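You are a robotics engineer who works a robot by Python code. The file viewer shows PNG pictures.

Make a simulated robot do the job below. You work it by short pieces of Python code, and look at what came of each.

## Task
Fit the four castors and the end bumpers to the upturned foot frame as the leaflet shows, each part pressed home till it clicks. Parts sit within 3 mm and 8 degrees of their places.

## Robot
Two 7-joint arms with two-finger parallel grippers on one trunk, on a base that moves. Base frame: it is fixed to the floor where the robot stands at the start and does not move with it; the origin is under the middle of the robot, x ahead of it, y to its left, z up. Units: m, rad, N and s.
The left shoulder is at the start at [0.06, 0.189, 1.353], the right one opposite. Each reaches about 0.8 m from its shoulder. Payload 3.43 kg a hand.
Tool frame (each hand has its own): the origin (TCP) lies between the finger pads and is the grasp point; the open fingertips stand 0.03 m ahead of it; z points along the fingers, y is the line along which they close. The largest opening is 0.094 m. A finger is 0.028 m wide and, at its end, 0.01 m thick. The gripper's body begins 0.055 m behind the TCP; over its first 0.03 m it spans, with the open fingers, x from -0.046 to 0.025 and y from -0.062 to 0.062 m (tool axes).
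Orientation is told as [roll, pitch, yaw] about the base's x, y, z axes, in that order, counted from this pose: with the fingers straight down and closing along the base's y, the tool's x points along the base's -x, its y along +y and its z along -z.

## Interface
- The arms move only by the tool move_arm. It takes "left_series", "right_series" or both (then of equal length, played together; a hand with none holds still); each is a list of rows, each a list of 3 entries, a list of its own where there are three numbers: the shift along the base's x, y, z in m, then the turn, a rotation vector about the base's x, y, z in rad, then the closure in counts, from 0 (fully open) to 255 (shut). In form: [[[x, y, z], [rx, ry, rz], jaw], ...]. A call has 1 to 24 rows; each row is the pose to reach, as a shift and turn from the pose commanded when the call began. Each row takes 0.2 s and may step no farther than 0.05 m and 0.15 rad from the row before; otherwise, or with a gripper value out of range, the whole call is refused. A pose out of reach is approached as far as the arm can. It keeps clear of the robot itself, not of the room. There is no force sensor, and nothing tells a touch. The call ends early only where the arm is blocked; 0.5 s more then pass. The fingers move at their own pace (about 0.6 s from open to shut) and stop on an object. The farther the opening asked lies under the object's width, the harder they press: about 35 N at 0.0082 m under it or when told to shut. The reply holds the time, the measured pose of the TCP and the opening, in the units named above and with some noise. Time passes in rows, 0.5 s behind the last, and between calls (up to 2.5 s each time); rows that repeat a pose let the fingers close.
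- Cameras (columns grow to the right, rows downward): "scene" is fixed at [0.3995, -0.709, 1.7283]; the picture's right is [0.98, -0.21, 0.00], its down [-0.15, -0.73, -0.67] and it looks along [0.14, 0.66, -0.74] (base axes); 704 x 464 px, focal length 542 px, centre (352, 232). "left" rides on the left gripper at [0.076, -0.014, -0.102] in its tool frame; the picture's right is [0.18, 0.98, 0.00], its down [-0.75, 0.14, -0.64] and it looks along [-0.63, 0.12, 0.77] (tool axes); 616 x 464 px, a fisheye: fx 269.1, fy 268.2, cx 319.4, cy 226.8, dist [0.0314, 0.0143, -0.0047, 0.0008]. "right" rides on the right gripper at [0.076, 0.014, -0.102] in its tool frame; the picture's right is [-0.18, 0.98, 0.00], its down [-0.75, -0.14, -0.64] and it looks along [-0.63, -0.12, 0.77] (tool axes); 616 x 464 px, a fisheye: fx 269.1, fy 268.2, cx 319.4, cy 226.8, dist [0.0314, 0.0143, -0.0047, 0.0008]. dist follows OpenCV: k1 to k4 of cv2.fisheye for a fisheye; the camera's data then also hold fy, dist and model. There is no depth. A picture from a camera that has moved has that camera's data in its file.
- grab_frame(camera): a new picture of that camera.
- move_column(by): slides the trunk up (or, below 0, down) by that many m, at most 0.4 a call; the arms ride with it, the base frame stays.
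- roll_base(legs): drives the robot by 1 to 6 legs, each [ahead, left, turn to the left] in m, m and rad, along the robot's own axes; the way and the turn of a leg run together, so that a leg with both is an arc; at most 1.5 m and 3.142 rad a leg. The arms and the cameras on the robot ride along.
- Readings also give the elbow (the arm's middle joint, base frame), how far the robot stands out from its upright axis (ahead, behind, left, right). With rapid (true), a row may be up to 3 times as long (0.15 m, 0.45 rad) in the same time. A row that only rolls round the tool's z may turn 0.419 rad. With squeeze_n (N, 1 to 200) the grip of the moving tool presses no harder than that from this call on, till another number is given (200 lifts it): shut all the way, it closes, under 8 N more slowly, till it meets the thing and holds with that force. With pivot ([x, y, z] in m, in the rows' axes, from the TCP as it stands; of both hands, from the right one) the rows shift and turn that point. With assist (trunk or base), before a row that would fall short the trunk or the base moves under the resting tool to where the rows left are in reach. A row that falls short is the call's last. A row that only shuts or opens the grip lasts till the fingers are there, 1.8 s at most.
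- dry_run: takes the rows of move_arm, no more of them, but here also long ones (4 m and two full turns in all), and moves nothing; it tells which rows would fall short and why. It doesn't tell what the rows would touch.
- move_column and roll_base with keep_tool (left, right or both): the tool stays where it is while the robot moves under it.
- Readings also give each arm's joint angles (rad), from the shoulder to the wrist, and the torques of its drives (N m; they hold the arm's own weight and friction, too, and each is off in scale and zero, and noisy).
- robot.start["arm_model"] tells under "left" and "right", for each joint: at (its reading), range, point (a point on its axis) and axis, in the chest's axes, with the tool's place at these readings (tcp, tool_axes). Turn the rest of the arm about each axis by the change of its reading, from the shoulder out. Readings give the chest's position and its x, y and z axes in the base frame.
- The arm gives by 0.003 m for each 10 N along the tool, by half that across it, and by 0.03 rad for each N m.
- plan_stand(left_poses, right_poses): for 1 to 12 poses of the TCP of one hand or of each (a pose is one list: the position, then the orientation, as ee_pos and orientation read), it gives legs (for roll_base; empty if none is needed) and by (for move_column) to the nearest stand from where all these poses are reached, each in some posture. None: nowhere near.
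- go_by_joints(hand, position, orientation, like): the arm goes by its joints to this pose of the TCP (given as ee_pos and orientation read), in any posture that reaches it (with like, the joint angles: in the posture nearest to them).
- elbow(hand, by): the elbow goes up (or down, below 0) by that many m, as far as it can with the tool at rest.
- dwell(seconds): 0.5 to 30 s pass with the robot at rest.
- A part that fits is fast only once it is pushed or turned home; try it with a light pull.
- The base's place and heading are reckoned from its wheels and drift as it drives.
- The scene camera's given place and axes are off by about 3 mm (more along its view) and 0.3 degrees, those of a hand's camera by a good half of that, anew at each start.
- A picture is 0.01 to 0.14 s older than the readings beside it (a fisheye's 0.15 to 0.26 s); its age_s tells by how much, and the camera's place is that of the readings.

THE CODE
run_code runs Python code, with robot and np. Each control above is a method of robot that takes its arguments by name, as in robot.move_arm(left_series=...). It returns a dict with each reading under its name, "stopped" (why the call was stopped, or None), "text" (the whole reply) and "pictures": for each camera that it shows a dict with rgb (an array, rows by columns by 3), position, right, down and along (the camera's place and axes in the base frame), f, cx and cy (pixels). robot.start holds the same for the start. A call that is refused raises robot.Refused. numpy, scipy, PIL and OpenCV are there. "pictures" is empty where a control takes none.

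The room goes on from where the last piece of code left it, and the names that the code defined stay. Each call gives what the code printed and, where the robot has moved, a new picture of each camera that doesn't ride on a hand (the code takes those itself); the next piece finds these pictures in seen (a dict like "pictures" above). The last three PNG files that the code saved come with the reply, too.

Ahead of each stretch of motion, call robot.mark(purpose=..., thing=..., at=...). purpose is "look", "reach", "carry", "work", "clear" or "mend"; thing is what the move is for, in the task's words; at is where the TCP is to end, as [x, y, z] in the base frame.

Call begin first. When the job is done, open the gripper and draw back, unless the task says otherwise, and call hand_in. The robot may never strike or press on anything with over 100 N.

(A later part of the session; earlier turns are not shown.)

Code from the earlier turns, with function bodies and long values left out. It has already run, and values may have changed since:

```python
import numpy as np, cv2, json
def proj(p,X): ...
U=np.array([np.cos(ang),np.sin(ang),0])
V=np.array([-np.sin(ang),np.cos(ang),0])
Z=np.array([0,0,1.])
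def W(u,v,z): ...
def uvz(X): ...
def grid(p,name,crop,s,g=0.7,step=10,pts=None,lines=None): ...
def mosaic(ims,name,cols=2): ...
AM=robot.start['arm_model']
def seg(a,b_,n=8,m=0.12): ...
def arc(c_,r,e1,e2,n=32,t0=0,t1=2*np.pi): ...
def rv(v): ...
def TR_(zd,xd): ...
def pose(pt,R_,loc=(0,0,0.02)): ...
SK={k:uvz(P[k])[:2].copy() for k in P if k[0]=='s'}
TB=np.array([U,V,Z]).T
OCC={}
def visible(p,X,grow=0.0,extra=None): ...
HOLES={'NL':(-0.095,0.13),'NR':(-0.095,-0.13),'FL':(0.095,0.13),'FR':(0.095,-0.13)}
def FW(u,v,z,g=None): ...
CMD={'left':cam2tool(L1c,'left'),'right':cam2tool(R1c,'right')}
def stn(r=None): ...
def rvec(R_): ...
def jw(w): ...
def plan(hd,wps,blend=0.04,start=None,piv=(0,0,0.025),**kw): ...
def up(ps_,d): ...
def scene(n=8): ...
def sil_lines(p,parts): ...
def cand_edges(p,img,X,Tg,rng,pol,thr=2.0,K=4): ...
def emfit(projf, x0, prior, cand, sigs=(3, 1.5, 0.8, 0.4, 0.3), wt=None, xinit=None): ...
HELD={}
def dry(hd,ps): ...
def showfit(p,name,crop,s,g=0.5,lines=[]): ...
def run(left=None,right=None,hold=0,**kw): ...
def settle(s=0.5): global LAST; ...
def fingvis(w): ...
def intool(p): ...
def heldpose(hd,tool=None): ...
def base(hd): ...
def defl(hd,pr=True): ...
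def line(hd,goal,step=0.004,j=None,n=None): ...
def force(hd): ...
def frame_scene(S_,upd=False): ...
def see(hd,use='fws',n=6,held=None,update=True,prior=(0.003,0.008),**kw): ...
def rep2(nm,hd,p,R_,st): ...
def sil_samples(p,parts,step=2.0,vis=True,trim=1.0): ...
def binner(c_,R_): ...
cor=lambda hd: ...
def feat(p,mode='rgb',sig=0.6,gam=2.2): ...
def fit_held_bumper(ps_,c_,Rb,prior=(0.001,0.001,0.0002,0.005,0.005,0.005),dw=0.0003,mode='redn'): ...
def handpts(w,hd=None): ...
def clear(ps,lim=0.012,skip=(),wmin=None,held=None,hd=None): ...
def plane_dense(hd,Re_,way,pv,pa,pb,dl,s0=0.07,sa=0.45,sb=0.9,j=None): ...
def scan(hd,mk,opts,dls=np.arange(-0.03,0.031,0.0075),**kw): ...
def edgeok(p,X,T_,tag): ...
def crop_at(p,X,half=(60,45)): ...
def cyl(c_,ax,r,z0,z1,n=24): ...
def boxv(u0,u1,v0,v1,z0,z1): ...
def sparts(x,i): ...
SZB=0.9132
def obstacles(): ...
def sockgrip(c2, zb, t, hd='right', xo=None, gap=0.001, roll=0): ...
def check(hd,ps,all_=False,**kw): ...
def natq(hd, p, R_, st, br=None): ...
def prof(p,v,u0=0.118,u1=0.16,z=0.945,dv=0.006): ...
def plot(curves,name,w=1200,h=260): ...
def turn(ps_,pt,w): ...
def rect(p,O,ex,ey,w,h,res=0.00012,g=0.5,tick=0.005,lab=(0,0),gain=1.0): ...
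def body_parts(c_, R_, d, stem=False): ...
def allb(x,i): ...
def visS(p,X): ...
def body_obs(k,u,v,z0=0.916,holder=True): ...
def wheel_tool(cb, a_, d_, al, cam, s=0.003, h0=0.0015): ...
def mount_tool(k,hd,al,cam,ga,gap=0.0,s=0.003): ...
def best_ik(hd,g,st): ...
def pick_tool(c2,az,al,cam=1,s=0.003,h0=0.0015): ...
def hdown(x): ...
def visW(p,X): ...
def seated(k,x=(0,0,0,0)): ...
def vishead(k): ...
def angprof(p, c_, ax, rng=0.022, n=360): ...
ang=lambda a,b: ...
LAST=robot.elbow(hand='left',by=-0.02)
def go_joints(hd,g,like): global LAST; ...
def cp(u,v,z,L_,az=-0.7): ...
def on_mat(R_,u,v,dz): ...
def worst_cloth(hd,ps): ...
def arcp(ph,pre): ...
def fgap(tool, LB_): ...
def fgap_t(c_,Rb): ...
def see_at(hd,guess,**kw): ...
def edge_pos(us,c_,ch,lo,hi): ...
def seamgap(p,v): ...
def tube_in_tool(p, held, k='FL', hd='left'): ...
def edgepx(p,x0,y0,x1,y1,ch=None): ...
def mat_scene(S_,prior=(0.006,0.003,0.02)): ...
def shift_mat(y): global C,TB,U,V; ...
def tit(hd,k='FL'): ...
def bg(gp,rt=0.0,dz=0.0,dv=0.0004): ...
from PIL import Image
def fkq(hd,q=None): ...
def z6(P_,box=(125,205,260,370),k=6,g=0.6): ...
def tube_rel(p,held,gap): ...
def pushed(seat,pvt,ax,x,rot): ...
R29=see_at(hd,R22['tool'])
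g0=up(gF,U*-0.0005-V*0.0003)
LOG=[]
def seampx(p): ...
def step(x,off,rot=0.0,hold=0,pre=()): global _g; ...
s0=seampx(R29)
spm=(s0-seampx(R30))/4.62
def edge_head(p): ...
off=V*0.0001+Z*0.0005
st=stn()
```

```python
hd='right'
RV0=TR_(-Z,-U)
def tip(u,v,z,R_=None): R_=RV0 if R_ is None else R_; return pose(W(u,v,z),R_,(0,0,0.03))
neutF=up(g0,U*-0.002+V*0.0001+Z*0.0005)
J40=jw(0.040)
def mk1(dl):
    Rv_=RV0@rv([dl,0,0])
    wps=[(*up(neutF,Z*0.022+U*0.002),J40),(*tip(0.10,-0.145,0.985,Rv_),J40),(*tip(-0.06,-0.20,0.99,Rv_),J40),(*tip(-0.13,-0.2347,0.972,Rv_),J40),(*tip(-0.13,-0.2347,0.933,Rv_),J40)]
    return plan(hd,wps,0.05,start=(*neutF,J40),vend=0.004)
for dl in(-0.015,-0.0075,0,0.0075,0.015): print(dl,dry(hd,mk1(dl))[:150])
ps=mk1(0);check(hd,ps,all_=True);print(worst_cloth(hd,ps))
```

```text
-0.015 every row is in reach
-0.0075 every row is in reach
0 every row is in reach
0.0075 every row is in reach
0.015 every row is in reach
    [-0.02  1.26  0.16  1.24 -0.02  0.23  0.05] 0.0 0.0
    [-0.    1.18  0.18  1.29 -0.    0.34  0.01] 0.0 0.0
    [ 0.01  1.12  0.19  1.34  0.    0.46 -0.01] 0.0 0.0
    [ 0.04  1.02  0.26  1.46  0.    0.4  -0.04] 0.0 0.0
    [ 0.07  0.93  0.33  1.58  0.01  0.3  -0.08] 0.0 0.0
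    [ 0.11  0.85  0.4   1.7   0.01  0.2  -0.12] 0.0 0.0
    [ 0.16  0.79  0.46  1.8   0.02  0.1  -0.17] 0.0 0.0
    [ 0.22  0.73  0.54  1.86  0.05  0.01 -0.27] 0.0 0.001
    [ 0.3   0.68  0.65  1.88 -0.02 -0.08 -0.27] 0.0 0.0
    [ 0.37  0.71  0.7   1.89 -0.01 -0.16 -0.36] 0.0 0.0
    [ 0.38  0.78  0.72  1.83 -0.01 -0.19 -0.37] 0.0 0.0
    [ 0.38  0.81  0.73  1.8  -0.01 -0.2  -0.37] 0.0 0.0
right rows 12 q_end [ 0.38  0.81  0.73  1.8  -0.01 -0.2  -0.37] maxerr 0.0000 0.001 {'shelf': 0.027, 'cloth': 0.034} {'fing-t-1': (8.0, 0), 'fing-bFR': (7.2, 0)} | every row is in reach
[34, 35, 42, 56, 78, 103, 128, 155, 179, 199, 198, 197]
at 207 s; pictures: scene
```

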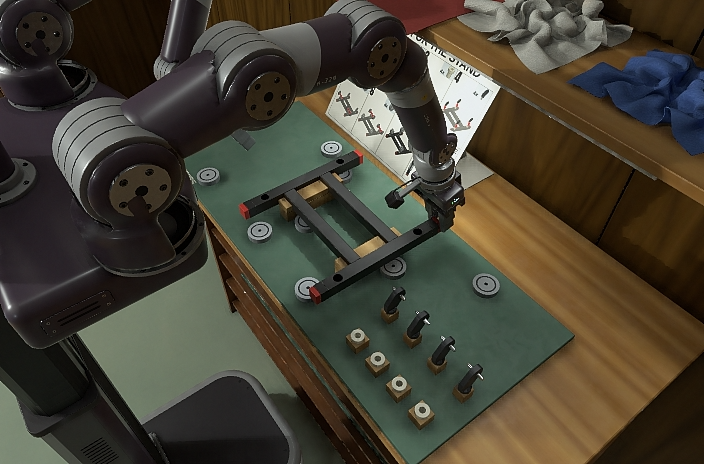

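```python
robot.mark(purpose='clear',thing='far-right end bumper',at=list(map(float,neutF[0])))
run(right=[(*neutF,255),(*neutF,255),(*neutF,J40)])
R40=see_at(hd,R29['tool']);print(seamgap(R40,-0.13),round((s0-seampx(R40))/spm,2),edge_head(R40))
mosaic([z6(R40,(125,205,250,380),6,0.5)],'b.png',1)
```

```text
right t=207.5 uvz [ 0.1481 -0.1325  0.9604] read-cmd mm [-1.5 -0.8  0. ] mrad [3. 3. 6.] w 0.0405 q [-0.01  1.3   0.15  1.24 -0.    0.21  0.02] chest z 1.3597
  locate hole 26/28 top 21/21 w8 52/52 w8b 12/13 w8o 36/36 | med 0.11 sd [0.49 0.38 0.47 3.85 4.07 2.34] frame [-0.15 -0.7  -8.75]
  seen-cmd mm [-2.88 -0.62 -0.52] mrad [2. 1. 1.] | seen-read [ 1.3 -0.4 -2.5] [-5. -4. -4.]
24.64 -2.32 11.88
at 208 s; pictures: scene, b.png
```

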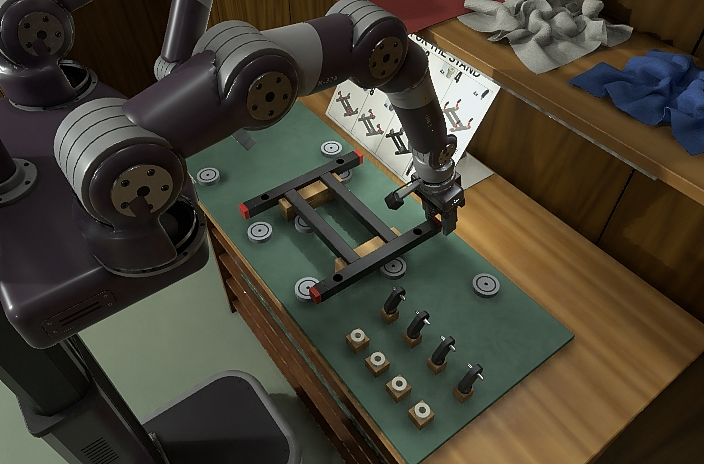

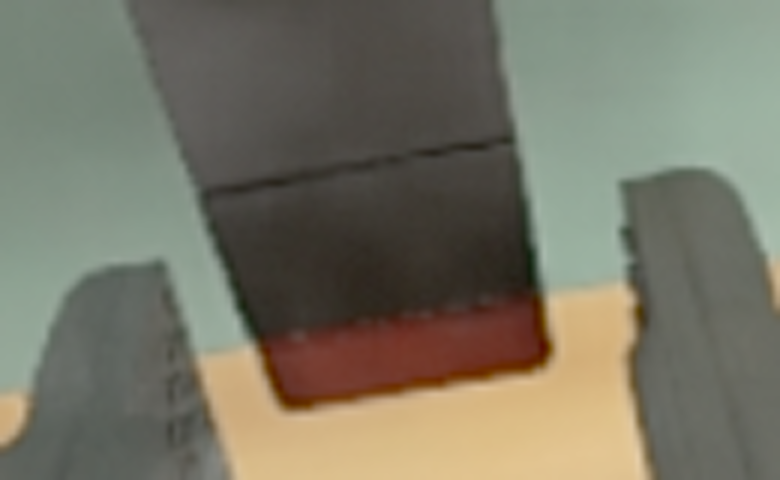

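```python
ps=mk1(0)
robot.mark(purpose='reach',thing='castor socket',at=list(map(float,tip(-0.13,-0.2347,0.9147)[0])))
run(right=ps,squeeze_n=200);settle(0.5)
P1=see(hd)
Image.fromarray(np.clip(255*(np.asarray(P1['rgb'],np.float32)/255)**0.8,0,255).astype(np.uint8)).resize((1232,928),Image.BICUBIC).save('a.png')
showfit(P1,'b.png',(240,120,400,240),7,g=0.8)
```

```text
right t=210.4 uvz [-0.1299 -0.2359  0.9634] read-cmd mm [ 0.1 -1.2  0.4] mrad [5. 7. 3.] w 0.0405 q [ 0.39  0.75  0.8   1.77 -0.02 -0.17 -0.37] chest z 1.3557
  locate bot 26/26 hole 19/19 s1 24/24 s2 13/13 s3 24/24 s4 24/24 top 53/55 w3 28/28 w3b 7/7 w3o 23/23 w5 19/19 xbot 30/30 xtop 52/65 | med 0.14 sd [0.13 0.09 0.09 0.4  1.43 0.53] frame [ 0.01 -0.21 -8.02]
  seen-cmd mm [-0.2   0.08  0.24] mrad [ 6.  5. -1.] | seen-read [-0.4  1.1 -0.4] [ 3. -2. -4.]
at 211 s; pictures: scene, a.png, b.png
```

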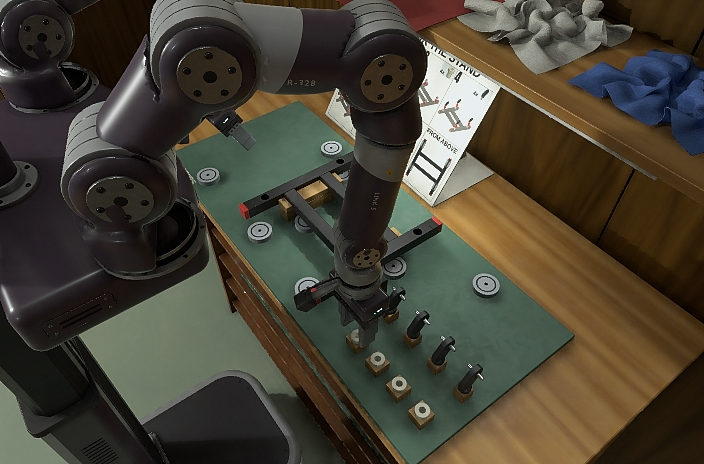

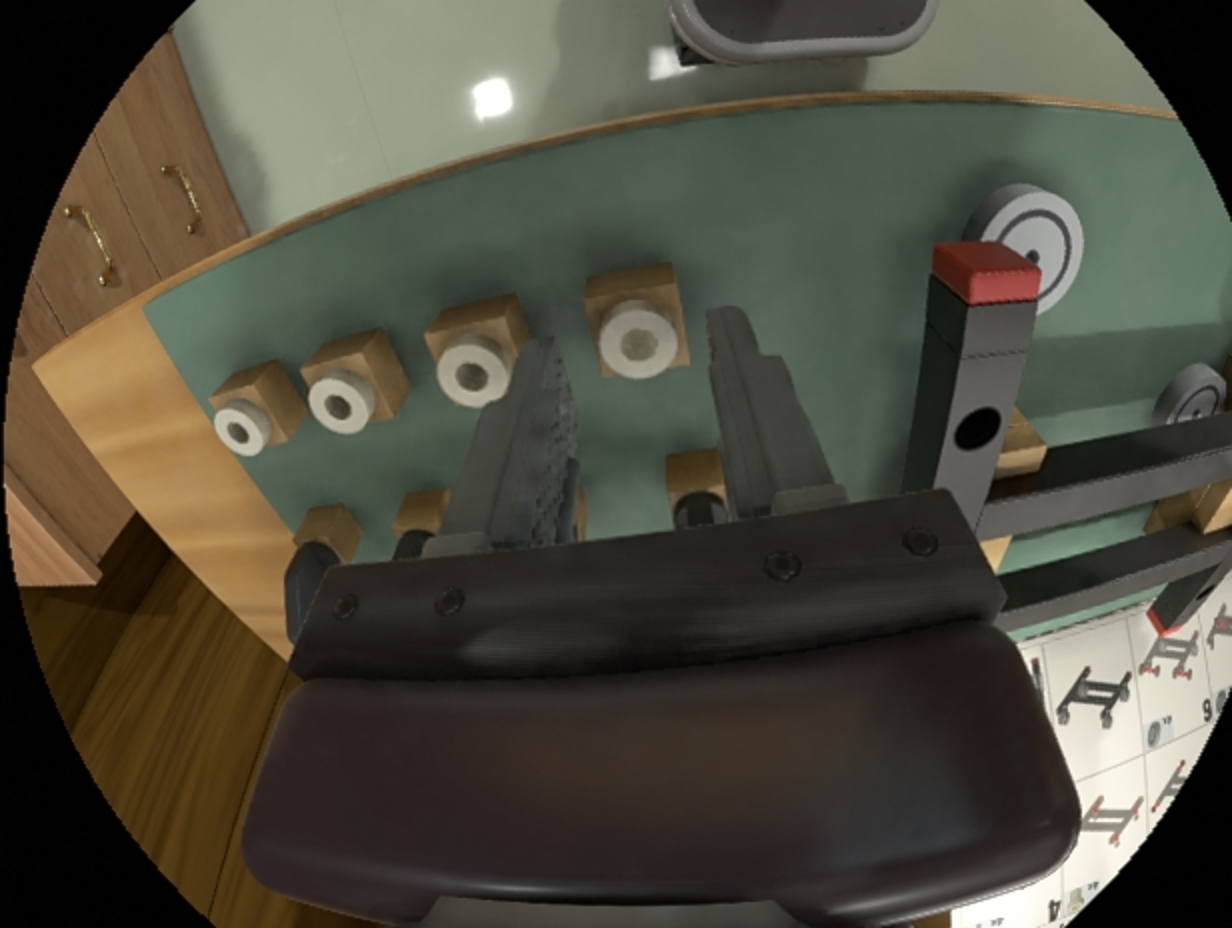

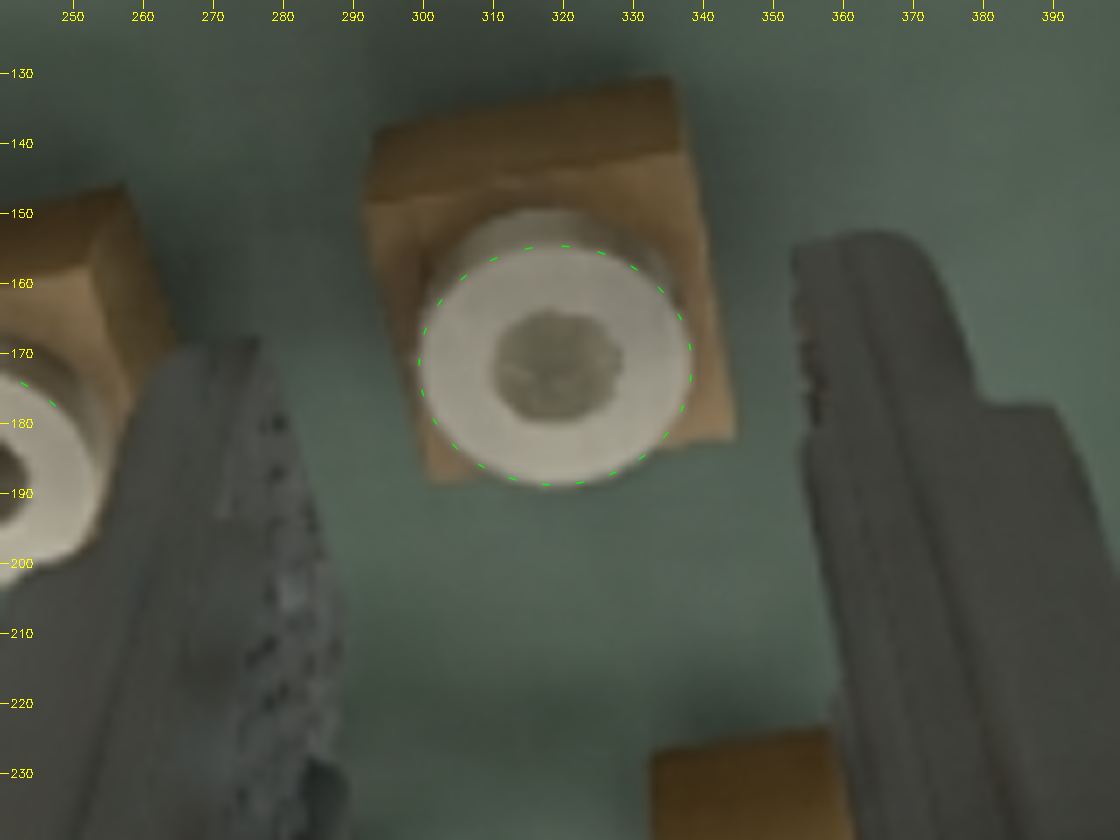

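```python
def gotip(u,v,z,R_=None,j=None,step=0.007): 
    g=tip(u,v,z,CMD[hd][1] if R_ is None else R_);return plan(hd,[(*g,j)],vmax=0.012,vend=0.003,acc=0.005)
J34=jw(0.034)
ps=gotip(*SK['s1'],0.9150,RV0,J34);print(len(ps),clear(ps,hd=hd,lim=0.006))
run(right=ps)
P2=see(hd,update=False);print('tip',np.round(uvz(P2['tool'][0]+P2['tool'][1]@[0,0,0.03])*1e3,2),np.round(rvec(P2['tool'][1]@RV0.T)@TB*1e3))
showfit(P2,'b.png',(240,120,400,240),7,g=0.8)
```

```text
3 {'fing-sh1': (3.9, 2)}
right t=212.2 uvz [-0.1304 -0.2368  0.9458] read-cmd mm [-0.4 -2.1  0.8] mrad [-0.  4.  5.] w 0.0336 q [ 0.39  0.81  0.81  1.72  0.   -0.19 -0.39] chest z 1.3557
  locate bot 20/20 s1 24/24 s2 11/11 s3 24/24 s4 24/24 top 28/29 w3 24/24 w3b 8/8 w3o 21/21 w5 9/9 xbot 27/27 xtop 40/50 | med 0.12 sd [0.11 0.09 0.08 0.47 1.42 0.59] frame [-0.01 -0.03 -6.23]
  seen-cmd mm [-1.06 -0.69  0.32] mrad [ 3.  2. -0.] | seen-read [-0.6  1.4 -0.5] [ 3. -2. -5.]
tip [-131.06 -235.34  915.32] [ 3.  2. -0.]
at 212 s; pictures: scene, b.png
```

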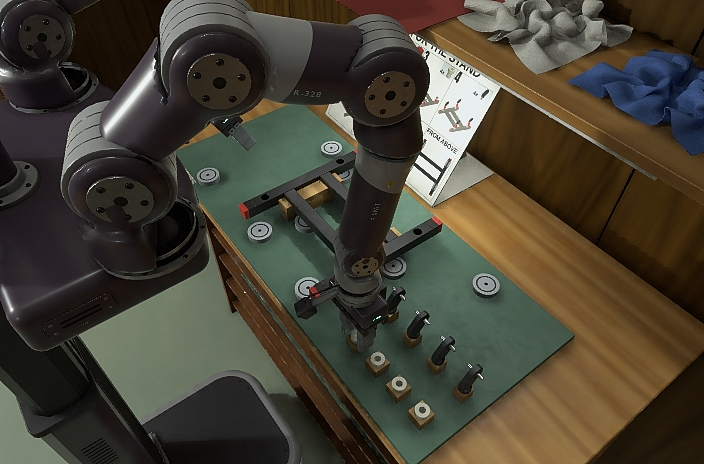

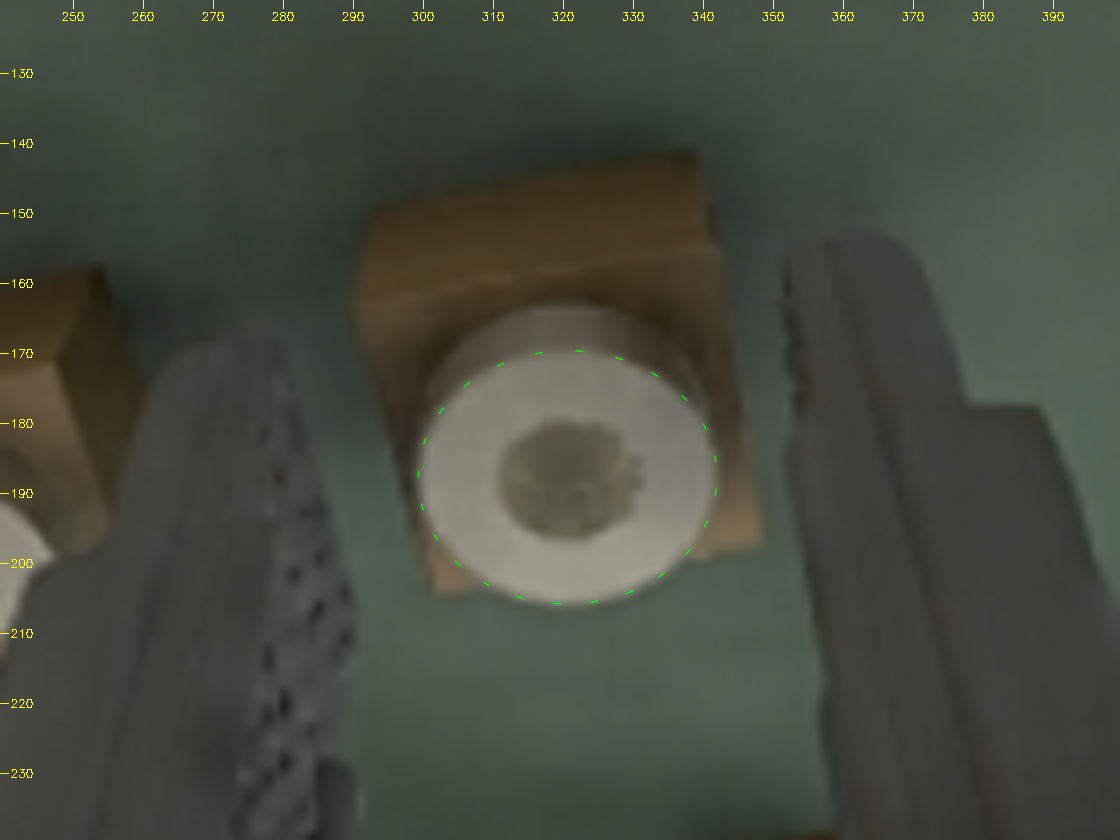

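```python
CMD[hd]=P2['tool']
g=up(CMD[hd],V*0.0006-Z*0.0003)
base(hd);run(right=[(*g,255),(*g,255)]);defl(hd);print(np.round(force(hd),1))
P3=see(hd,update=False);print('tip',np.round(uvz(P3['tool'][0]+P3['tool'][1]@[0,0,0.03])*1e3,2),np.round(rvec(P3['tool'][1]@RV0.T)@TB*1e3))
showfit(P3,'b.png',(240,120,400,240),7,g=0.8)
```

```text
right t=213.0 uvz [-0.1304 -0.2363  0.9457] read-cmd mm [ 0.6 -1.5  0.7] mrad [-6. -5.  2.] w 0.0229 q [ 0.39  0.81  0.81  1.72  0.01 -0.2  -0.4 ] chest z 1.3557
   defl uvz mm [-0.  -0.2  0.2] mrad [-3. -7. -3.] w 0.0229 dtau [ 0.2  1.2  0.5 -0.1 -0.   0.1 -0. ]
[-0.2 -0.9 -4.6]
  locate bot 19/19 s1 13/13 s2 15/15 s3 24/24 s4 24/24 top 26/28 w3 25/25 w3b 9/9 w3o 21/21 w5 8/8 xbot 27/27 xtop 39/50 | med 0.12 sd [0.13 0.12 0.08 0.52 1.65 0.62] frame [ 0.04 -0.07 -6.18]
  seen-cmd mm [ 0.13 -0.11  0.59] mrad [-5. -6. -1.] | seen-read [-0.6  1.5 -0.1] [ 0. -0. -3.]
tip [-130.9  -234.87  915.61] [-3. -3. -1.]
at 213 s; pictures: scene, b.png
```

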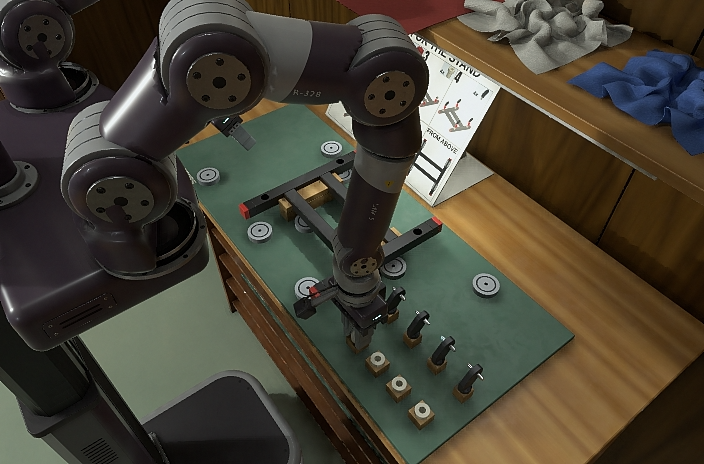

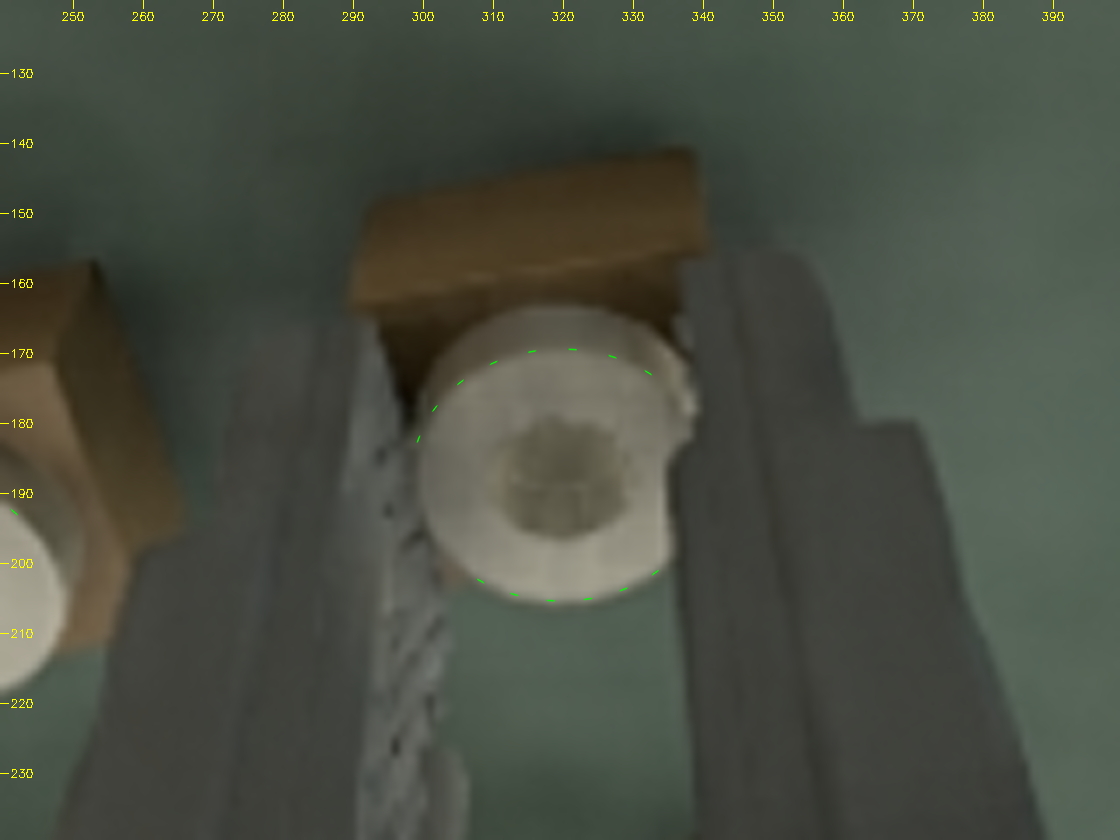

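```python
def sock_taken(s,P_):
    t,R_=P_['tool'];HELD[hd]=(R_.T@(W(*SK[s],SZB)-t),R_.T@TB);del SK[s];print('held',np.round(HELD[hd][0]*1e3,2))
def sock_pts(): return cyl(HELD[hd][0],HELD[hd][1][:,2],0.0088,-0.021,0,12)
def sock_box(): c_=HELD[hd][0];return [([c_[0]-0.0125,-0.0125,c_[2]-0.0085],[c_[0]+0.0125,0.0125,c_[2]+0.0005]),([c_[0]-0.009,-0.009,c_[2]],[c_[0]+0.009,0.009,c_[2]+0.021])]
def at_sock(pt,R_): return (np.asarray(pt)-R_@HELD[hd][0],R_)
sock_taken('s1',P3)
CMD[hd]=(P3['tool'][0],CMD[hd][1]);c0=heldpose(hd)[0];hN=FW(*HOLES['NR'],0.945)
wps=[at_sock(c0+Z*0.034,RV0),at_sock(c0+Z*0.068+V*0.03+U*0.01,RV0),at_sock(hN+Z*0.04,RV0),at_sock(hN+Z*0.026,RV0)]
ps=plan(hd,wps,0.024,vmax=0.03,vend=0.003,acc=0.008)
for p_,R_,j in ps: print(np.round(uvz(p_+R_@HELD[hd][0])*1e3,1))
if check(hd,ps,held=sock_pts(),wmin=0.023,skip=('sh1',)):
    robot.mark(purpose='carry',thing='castor socket',at=list(map(float,at_sock(hN,RV0)[0])))
    run(right=ps);settle(0.5)
    P4=see(hd,held=sock_box());showfit(P4,'b.png',(240,100,400,220),7,g=0.6)
```

```text
held [-0.9   0.22 32.41]
[-130.2 -234.5  920.8]
[-130.1 -234.4  938. ]
[-126.4 -223.1  960.1]
[-120.2 -204.6  978.6]
[-112.  -179.5  982.5]
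[-104.3 -155.6  983.7]
[ -98.4 -137.7  984.3]
[ -95.8 -129.5  976.9]
[ -95.8 -129.5  971. ]
right rows 9 q_end [-0.04  0.64  0.73  1.85 -0.01 -0.08  0.05] maxerr 0.0000 0.000 {} {'held-mat': (7.5, 0), 'held-t-1': (5.0, 8)} | every row is in reach
right t=215.2 uvz [-0.0964 -0.1277  1.0015] read-cmd mm [ 0.2  2.  -1.9] mrad [-6. -0.  6.] w 0.0229 q [-0.04  0.61  0.78  1.82  0.06 -0.08 -0.02] chest z 1.3557
  locate bot 12/12 hole 12/12 s2 24/24 s3 24/24 s4 24/24 top 94/98 w2 43/43 w2b 14/15 w2o 26/26 w3 52/52 w3o 20/20 w4 26/26 w5 15/15 w5b 12/12 w5o 14/15 w7 4/4 xbot 20/21 xtop 37/71 | med 0.11 sd [0.12 0.08 0.07 0.37 0.97 0.35] frame [-0.84 -0.07 -3.1 ]
  seen-cmd mm [ 0.72  2.8  -1.26] mrad [-3. -4.  1.] | seen-read [0.3 0.8 0.5] [ 3. -4. -5.]
at 216 s; pictures: scene, b.png
```

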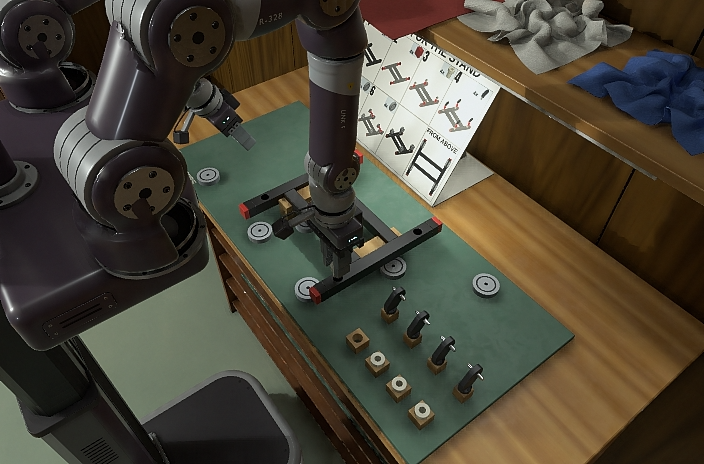

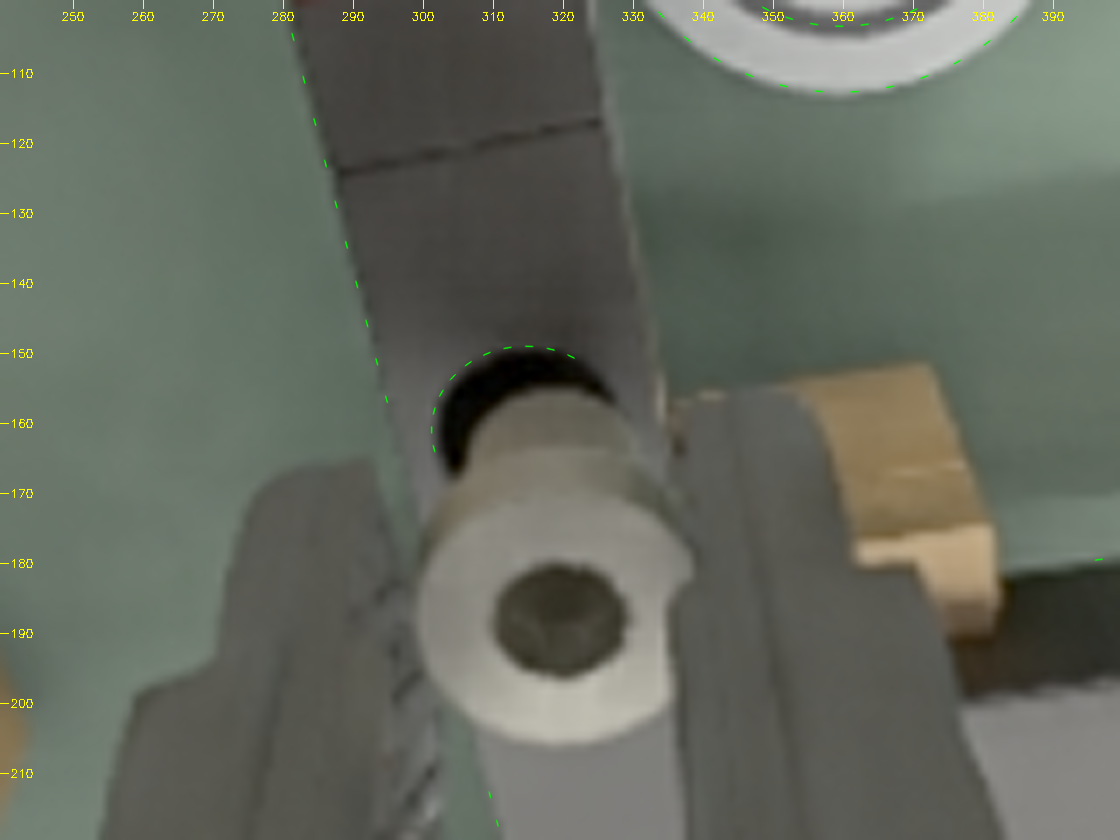

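```python
SD=dict(r=0.008,L=0.018,fr=0.012,ft=0.008,br=0.0053)
def sock_edges(c_,R_,d,cam):
    ax=R_[:,2];o=cam-c_;e1=o-ax*(o@ax);e1/=np.linalg.norm(e1);e2=np.cross(ax,e1)
    return [arc(c_+ax*d['ft'],d['fr']-0.0001,e1,e2,48),arc(c_+ax*d['ft'],d['br'],e1,e2,24),arc(c_-ax*d['L'],d['r'],e1,e2,20,-1.35,1.35),arc(c_,d['fr'],e1,e2,6,0.85,1.4),arc(c_,d['fr'],e1,e2,6,-1.4,-0.85),
            seg(c_-ax*d['L']+e2*d['r'],c_-ax*(d['L']-0.005)+e2*d['r'],3),seg(c_-ax*d['L']-e2*d['r'],c_-ax*(d['L']-0.005)-e2*d['r'],3)]
def fit_sock(p,held,pr=(0.001,0.0005,0.0003,0.003,0.003,1e-5,1e-5,1e-5),name=None):
    q=intool(p);img=feat(p);c_,Rb=held;cam=q['position']
    def pts(y):
        d=dict(SD,r=SD['r']+y[5],L=SD['L']+y[6],br=SD['br']+y[7]);L_=sock_edges(c_+y[:3],rv([y[3],y[4],0])@Rb,d,cam)
        return np.concatenate([l[0] for l in L_]),np.concatenate([l[1] for l in L_])
    y=np.zeros(8)
    for rng,sg in((4,(2,1.2,0.7)),(2,(0.7,0.5,0.35))):
        X,T_=pts(y);v=fingvis(p['w']-0.002)(q,X);cand=cand_edges(q,img,X[v],T_[v],rng,0);y,w,r_,sd,sc=emfit(lambda y:proj(q,pts(y)[0][v]),np.zeros(8),pr,cand,sg,xinit=y)
    print('  sock fit',np.round(y*1e3,2),'sd',np.round(sd*1e3,2),(w>0.5).sum(),len(w))
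    if name: X,T_=pts(y);grid(q,name,(270,130,370,220),10,g=0.6,lines=[np.array([a_-b_*2e-4,a_+b_*2e-4]) for a_,b_ in zip(X[v],T_[v])])
    return (c_+y[:3],rv([y[3],y[4],0])@Rb),y
Hn,y=fit_sock(P4,HELD[hd],(0.001,0.0005,0.0003,0.003,0.003,0.001,0.003,0.0005),'a.png')
S1=scene();c_=heldpose(hd)[0];b=crop_at(S1,c_,(22,22));grid(S1,'b.png',b,20,g=0.6,lines=sil_lines(S1,[cyl(c_,Z,0.012,0,0.008),cyl(c_,Z,SD['r']+y[5],-SD['L']-y[6],0)]));frame_scene(S1)
```

```text
sock fit [-0.32 -0.03  0.41  3.61  2.4   0.14 -0.15  0.4 ] sd [0.16 0.06 0.26 2.58 2.87 0.15 0.48 0.06] 84 93
  frame by scene (mm,mrad) [-0.54 -0.3  -4.06] 436 [0.09 0.07 0.65]
at 216 s; pictures: a.png, b.png
```

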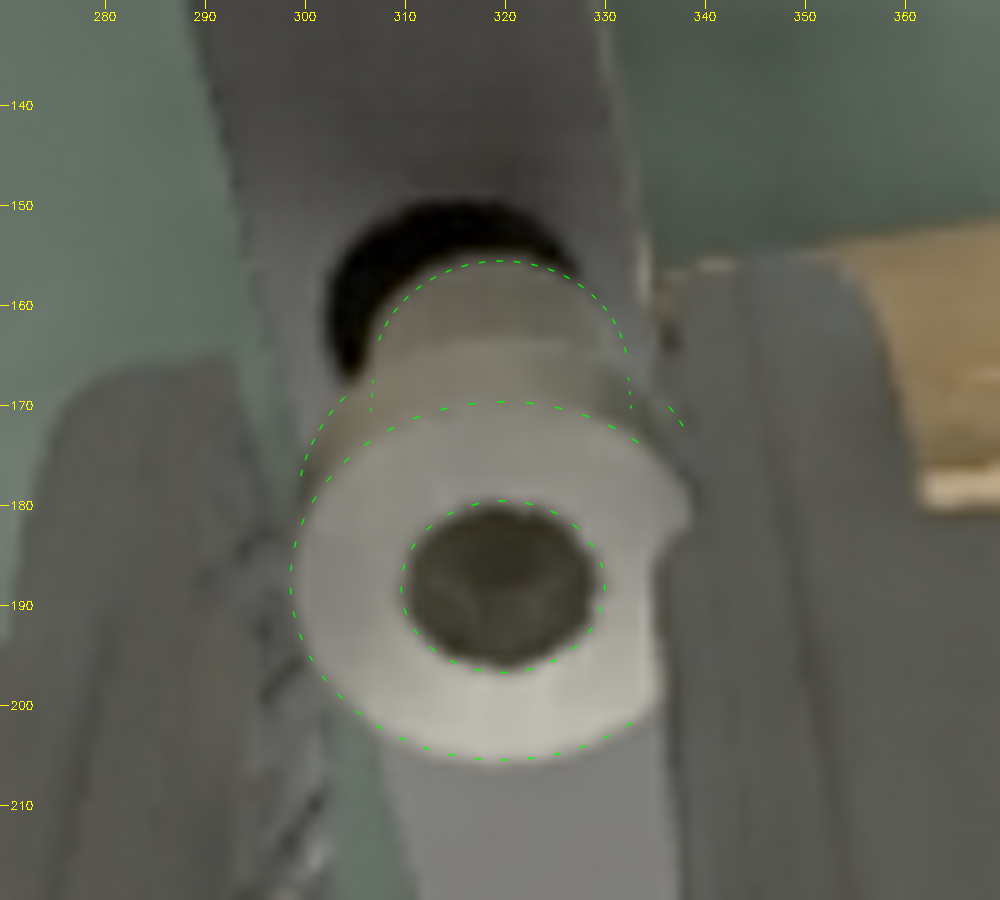

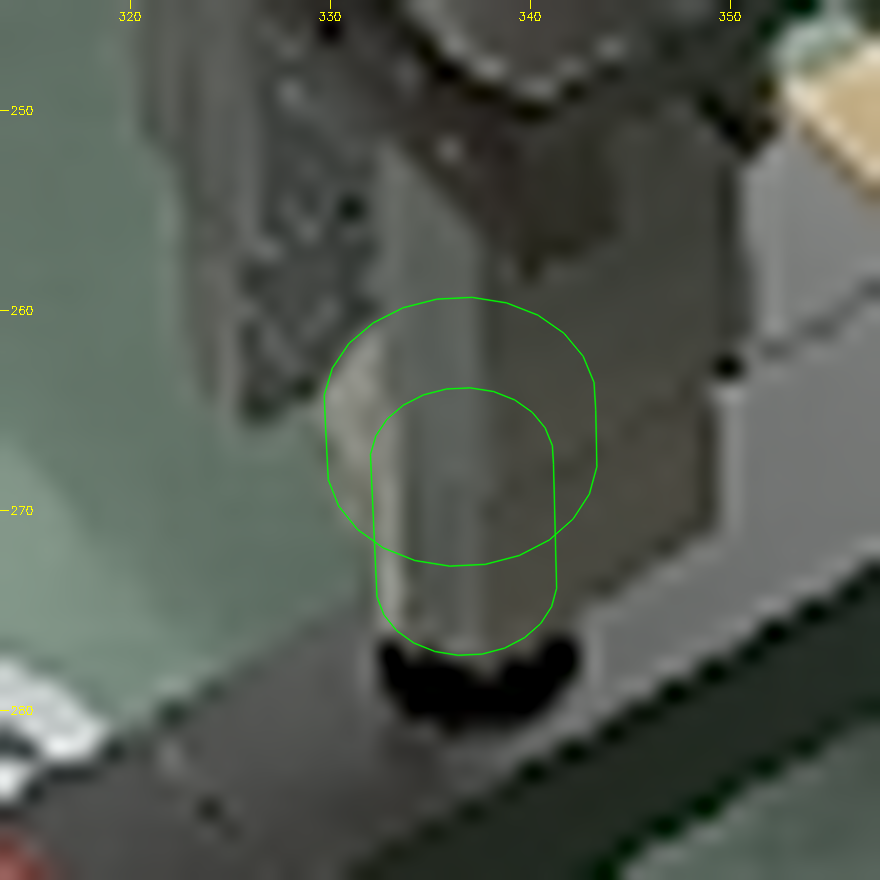

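```python
SD.update(r=0.0081,L=0.018,br=0.0057)
HELD[hd]=(Hn[0]-np.array([0,0,0.0002]),HELD[hd][1])
def hole_fit(p,c0,r,ax=Z,held=None,tag='hole'):
    # centre of a dark round hole in its known plane, from the visible rim
    img=feat(p);y=np.zeros(3)
    f=lambda y:arc(c0+U*y[0]+V*y[1],r+y[2],U,V,60)
    for rng,sg in((3,(1.5,1,0.6)),(2,(0.6,0.4,0.3))):
        X,T_=f(y);v=visible(p,X);cand=cand_edges(p,img,X[v],T_[v],rng,1);y,w,r_,sd,sc=emfit(lambda y:proj(p,f(y)[0][v]),np.zeros(3),[0.001,0.001,0.0001],cand,sg,xinit=y)
    print('  %s fit'%tag,np.round(y*1e3,2),'sd',np.round(sd*1e3,2),(w>0.5).sum(),len(w));return c0+U*y[0]+V*y[1]
def sock_err(p,k):
    c_,R_=heldpose(hd,p['tool']);tp=c_-R_[:,2]*SD['L'];h=FW(*HOLES[k],0.945);e=(tp-h)@TB
    print('  tip-hole mm',np.round(e*1e3,2),'axis mrad',np.round(R_[:,2]@TB*1e3)[:2]);return e
e=sock_err(P4,'NR');hh=hole_fit(P4,FW(*HOLES['NR'],0.945),0.0087)
g=up(CMD[hd],-TB@np.array([e[0],e[1],e[2]-0.002]))
run(right=line(hd,g,n=2));settle(0.5)
P5=see(hd,held=sock_box(),update=False);e=sock_err(P5,'NR');hh=hole_fit(P5,FW(*HOLES['NR'],0.945),0.0087);showfit(P5,'b.png',(270,130,370,220),10,g=0.6)
```

```text
tip-hole mm [1.57 3.04 6.54] axis mrad [-0.  0.]
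  hole fit [-0.06 -0.07  0.  ] sd [0.14 0.14 0.1 ] 18 20
right t=216.6 uvz [-0.0974 -0.1318  0.9965] read-cmd mm [ 0.2 -1.9 -1.1] mrad [-2.  4. -0.] w 0.0229 q [-0.03  0.63  0.78  1.82  0.05 -0.09 -0.02] chest z 1.3557
  locate bot 10/10 s2 24/24 s3 24/24 s4 24/24 top 95/104 w2 39/39 w2b 13/13 w2o 23/23 w3 52/52 w3o 20/20 w4 25/25 w5 15/15 w5b 13/13 w5o 13/14 w7o 4/4 xbot 22/23 xtop 38/72 | med 0.12 sd [0.11 0.08 0.07 0.37 0.97 0.36] frame [-0.89 -0.06 -3.27]
  seen-cmd mm [-0.02 -1.01 -0.1 ] mrad [ 0. -0. -0.] | seen-read [-0.5  0.8  0.9] [ 2. -4. -0.]
  tip-hole mm [ 0.05 -1.03  1.9 ] axis mrad [-1.  0.]
  hole fit [-0.44 -0.2   0.  ] sd [0.34 0.66 0.1 ] 5 13
at 217 s; pictures: scene, b.png
```

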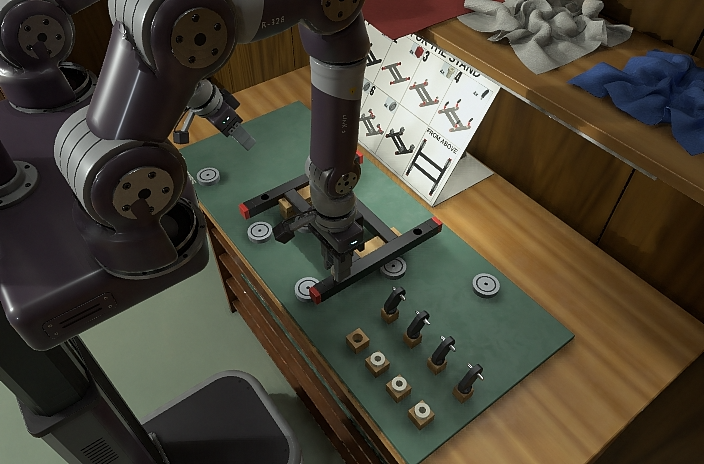

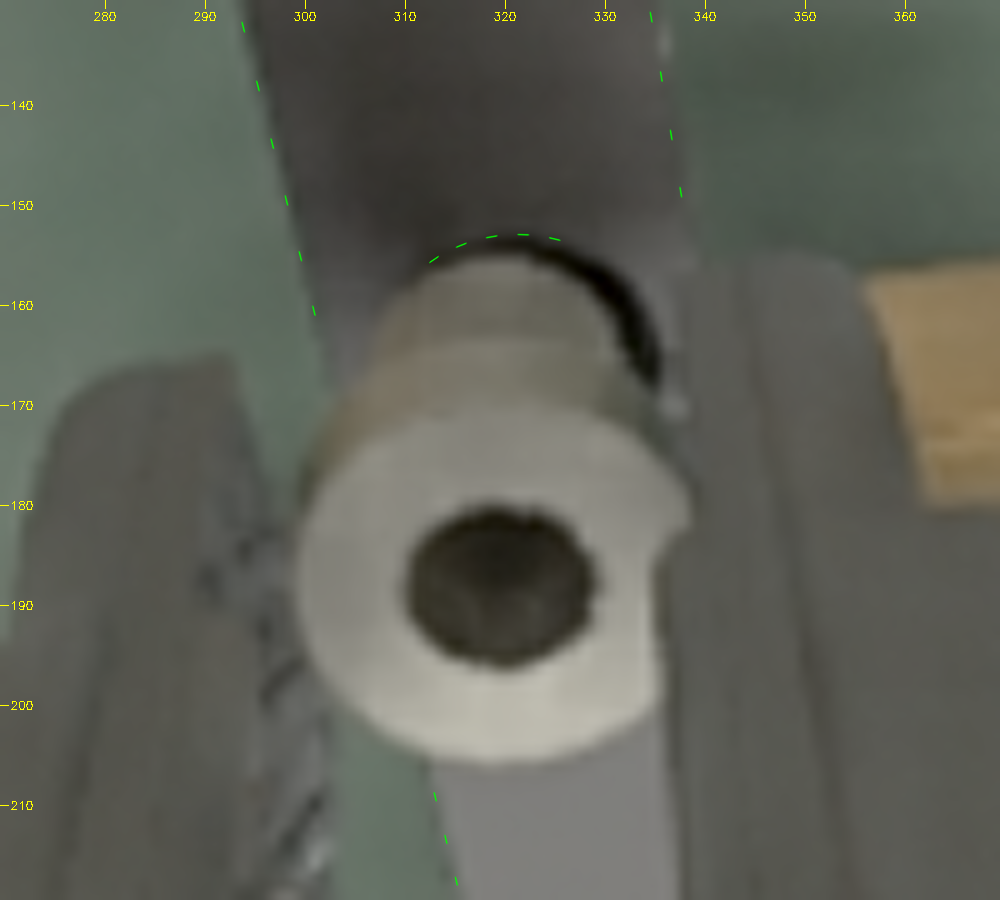

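```python
base(hd);c=CMD[hd]
run(right=[(*up(c,V*0.0008-Z*0.0005),255),(*up(c,V*0.0008-Z*0.002),255),(*up(c,V*0.0008-Z*0.0045),255)]);defl(hd);print(np.round(force(hd),1))
P6=see(hd,held=sock_box(),update=False);e=sock_err(P6,'NR');showfit(P6,'b.png',(270,130,370,220),10,g=0.6)
```

```text
right t=218.1 uvz [-0.0982 -0.1324  0.9936] read-cmd mm [-0.6 -3.3  0.5] mrad [-1.  1.  1.] w 0.0229 q [-0.03  0.64  0.78  1.8   0.05 -0.09 -0.02] chest z 1.355
   defl uvz mm [-1.  -1.5  1.5] mrad [ 1. -3.  1.] w 0.0229 dtau [ 0.8  0.1 -0.2  0.2  0.9 -0.  -0.4]
[-0.  -3.1  0.4]
  locate bot 9/9 s2 24/24 s3 24/24 s4 24/24 top 91/101 w2 38/38 w2b 12/13 w2o 22/22 w3 52/52 w3o 20/20 w4 25/25 w5 15/15 w5b 13/13 w5o 14/15 w7o 5/5 xbot 23/23 xtop 38/72 | med 0.12 sd [0.12 0.08 0.07 0.37 0.99 0.36] frame [-0.84  0.01 -2.68]
  seen-cmd mm [-0.24 -2.16  3.11] mrad [-1. -1. -0.] | seen-read [0.3 1.2 2.6] [ 0. -2. -1.]
  tip-hole mm [-0.27 -1.43  0.61] axis mrad [-2.  1.]
at 218 s; pictures: scene, b.png
```

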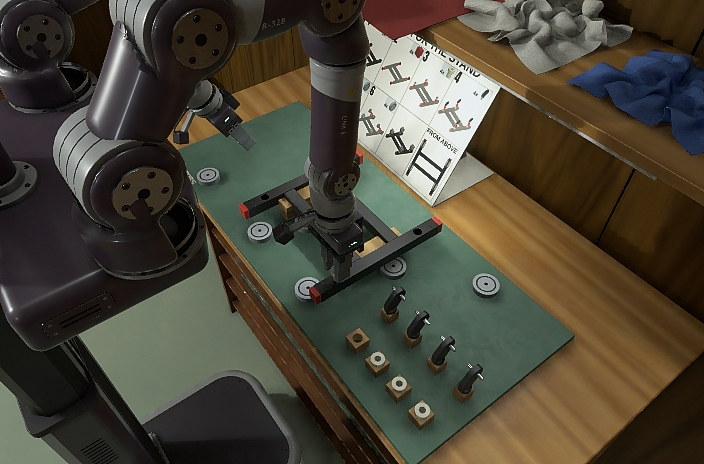

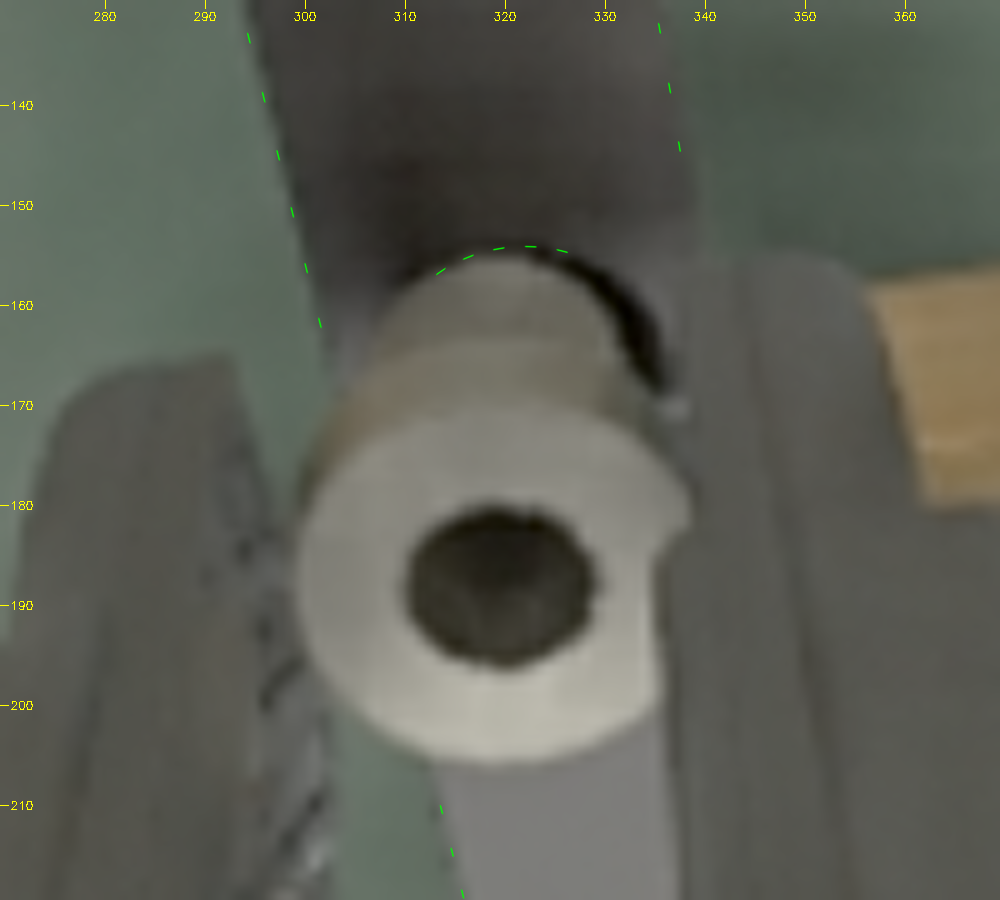

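```python
settle(0.5);defl(hd);print(np.round(force(hd),1),LAST['right_joint angles'])
P6=see(hd,held=sock_box(),update=False);e=sock_err(P6,'NR');showfit(P6,'b.png',(270,130,370,220),10,g=0.6)
```

```text
defl uvz mm [ 0.7 -1.6  2.8] mrad [ 3. -3.  1.] w 0.0229 dtau [ 0.3  0.3  0.1  0.9  0.2  0.2 -0. ]
[-1.3 -1.3  1.5] [-0.03, 0.634, 0.789, 1.803, 0.028, -0.089, 0.0]
  locate bot 9/9 s2 24/24 s3 24/24 s4 24/24 top 93/100 w2 38/38 w2b 13/13 w2o 22/22 w3 52/52 w3o 20/20 w4 23/23 w5 15/15 w5b 13/13 w5o 14/15 w7o 4/4 xbot 22/23 xtop 39/72 | med 0.12 sd [0.11 0.08 0.07 0.37 1.01 0.36] frame [-0.84  0.02 -2.94]
  seen-cmd mm [ 0.75 -1.43  1.26] mrad [ 2. -1. -0.] | seen-read [-0.4  1.9 -0.5] [ 1. -1. -1.]
  tip-hole mm [ 0.74 -0.65 -1.23] axis mrad [-1. -2.]
at 219 s; pictures: scene, b.png
```

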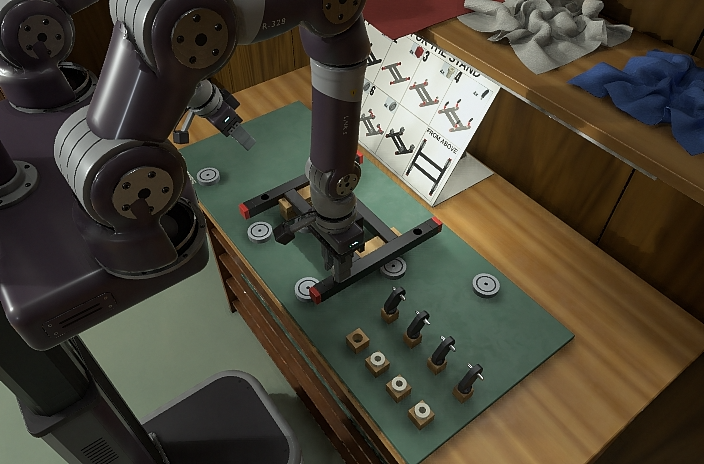

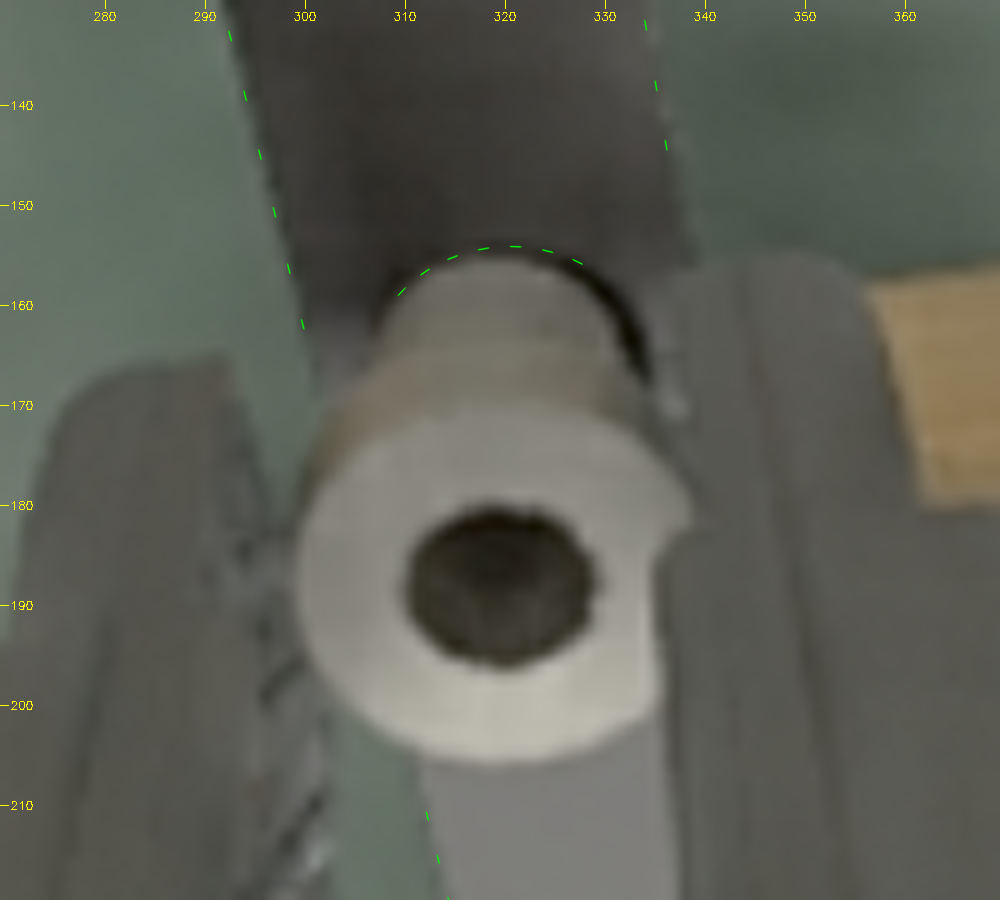

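```python
def look(k,**kw):
    import io,contextlib
    with contextlib.redirect_stdout(io.StringIO()): p=see(hd,held=sock_box(),update=False,**kw)
    return p
c=CMD[hd];o=V*0.0006-U*0.0005
run(right=[(*up(c,o-Z*0.001),255),(*up(c,o-Z*0.003),255),(*up(c,o-Z*0.005),255)],hold=1);defl(hd);print(np.round(force(hd),1))
P7=look('NR');e=sock_err(P7,'NR');showfit(P7,'b.png',(270,130,370,220),10,g=0.6)
```

```text
right t=219.4 uvz [-0.0966 -0.1323  0.9898] read-cmd mm [ 1.5 -3.8  1.7] mrad [ 1. -0.  1.] w 0.0229 q [-0.03  0.65  0.79  1.79  0.01 -0.1   0.02] chest z 1.3554
   defl uvz mm [ 1.1 -2.   2.7] mrad [ 3. -4.  1.] w 0.0229 dtau [ 1.5 -0.2  0.3  0.1  0.2  0.   0. ]
[-0.3 -5.5  1. ]
  tip-hole mm [ 0.08 -0.33 -4.36] axis mrad [-2. -3.]
at 219 s; pictures: scene, b.png
```

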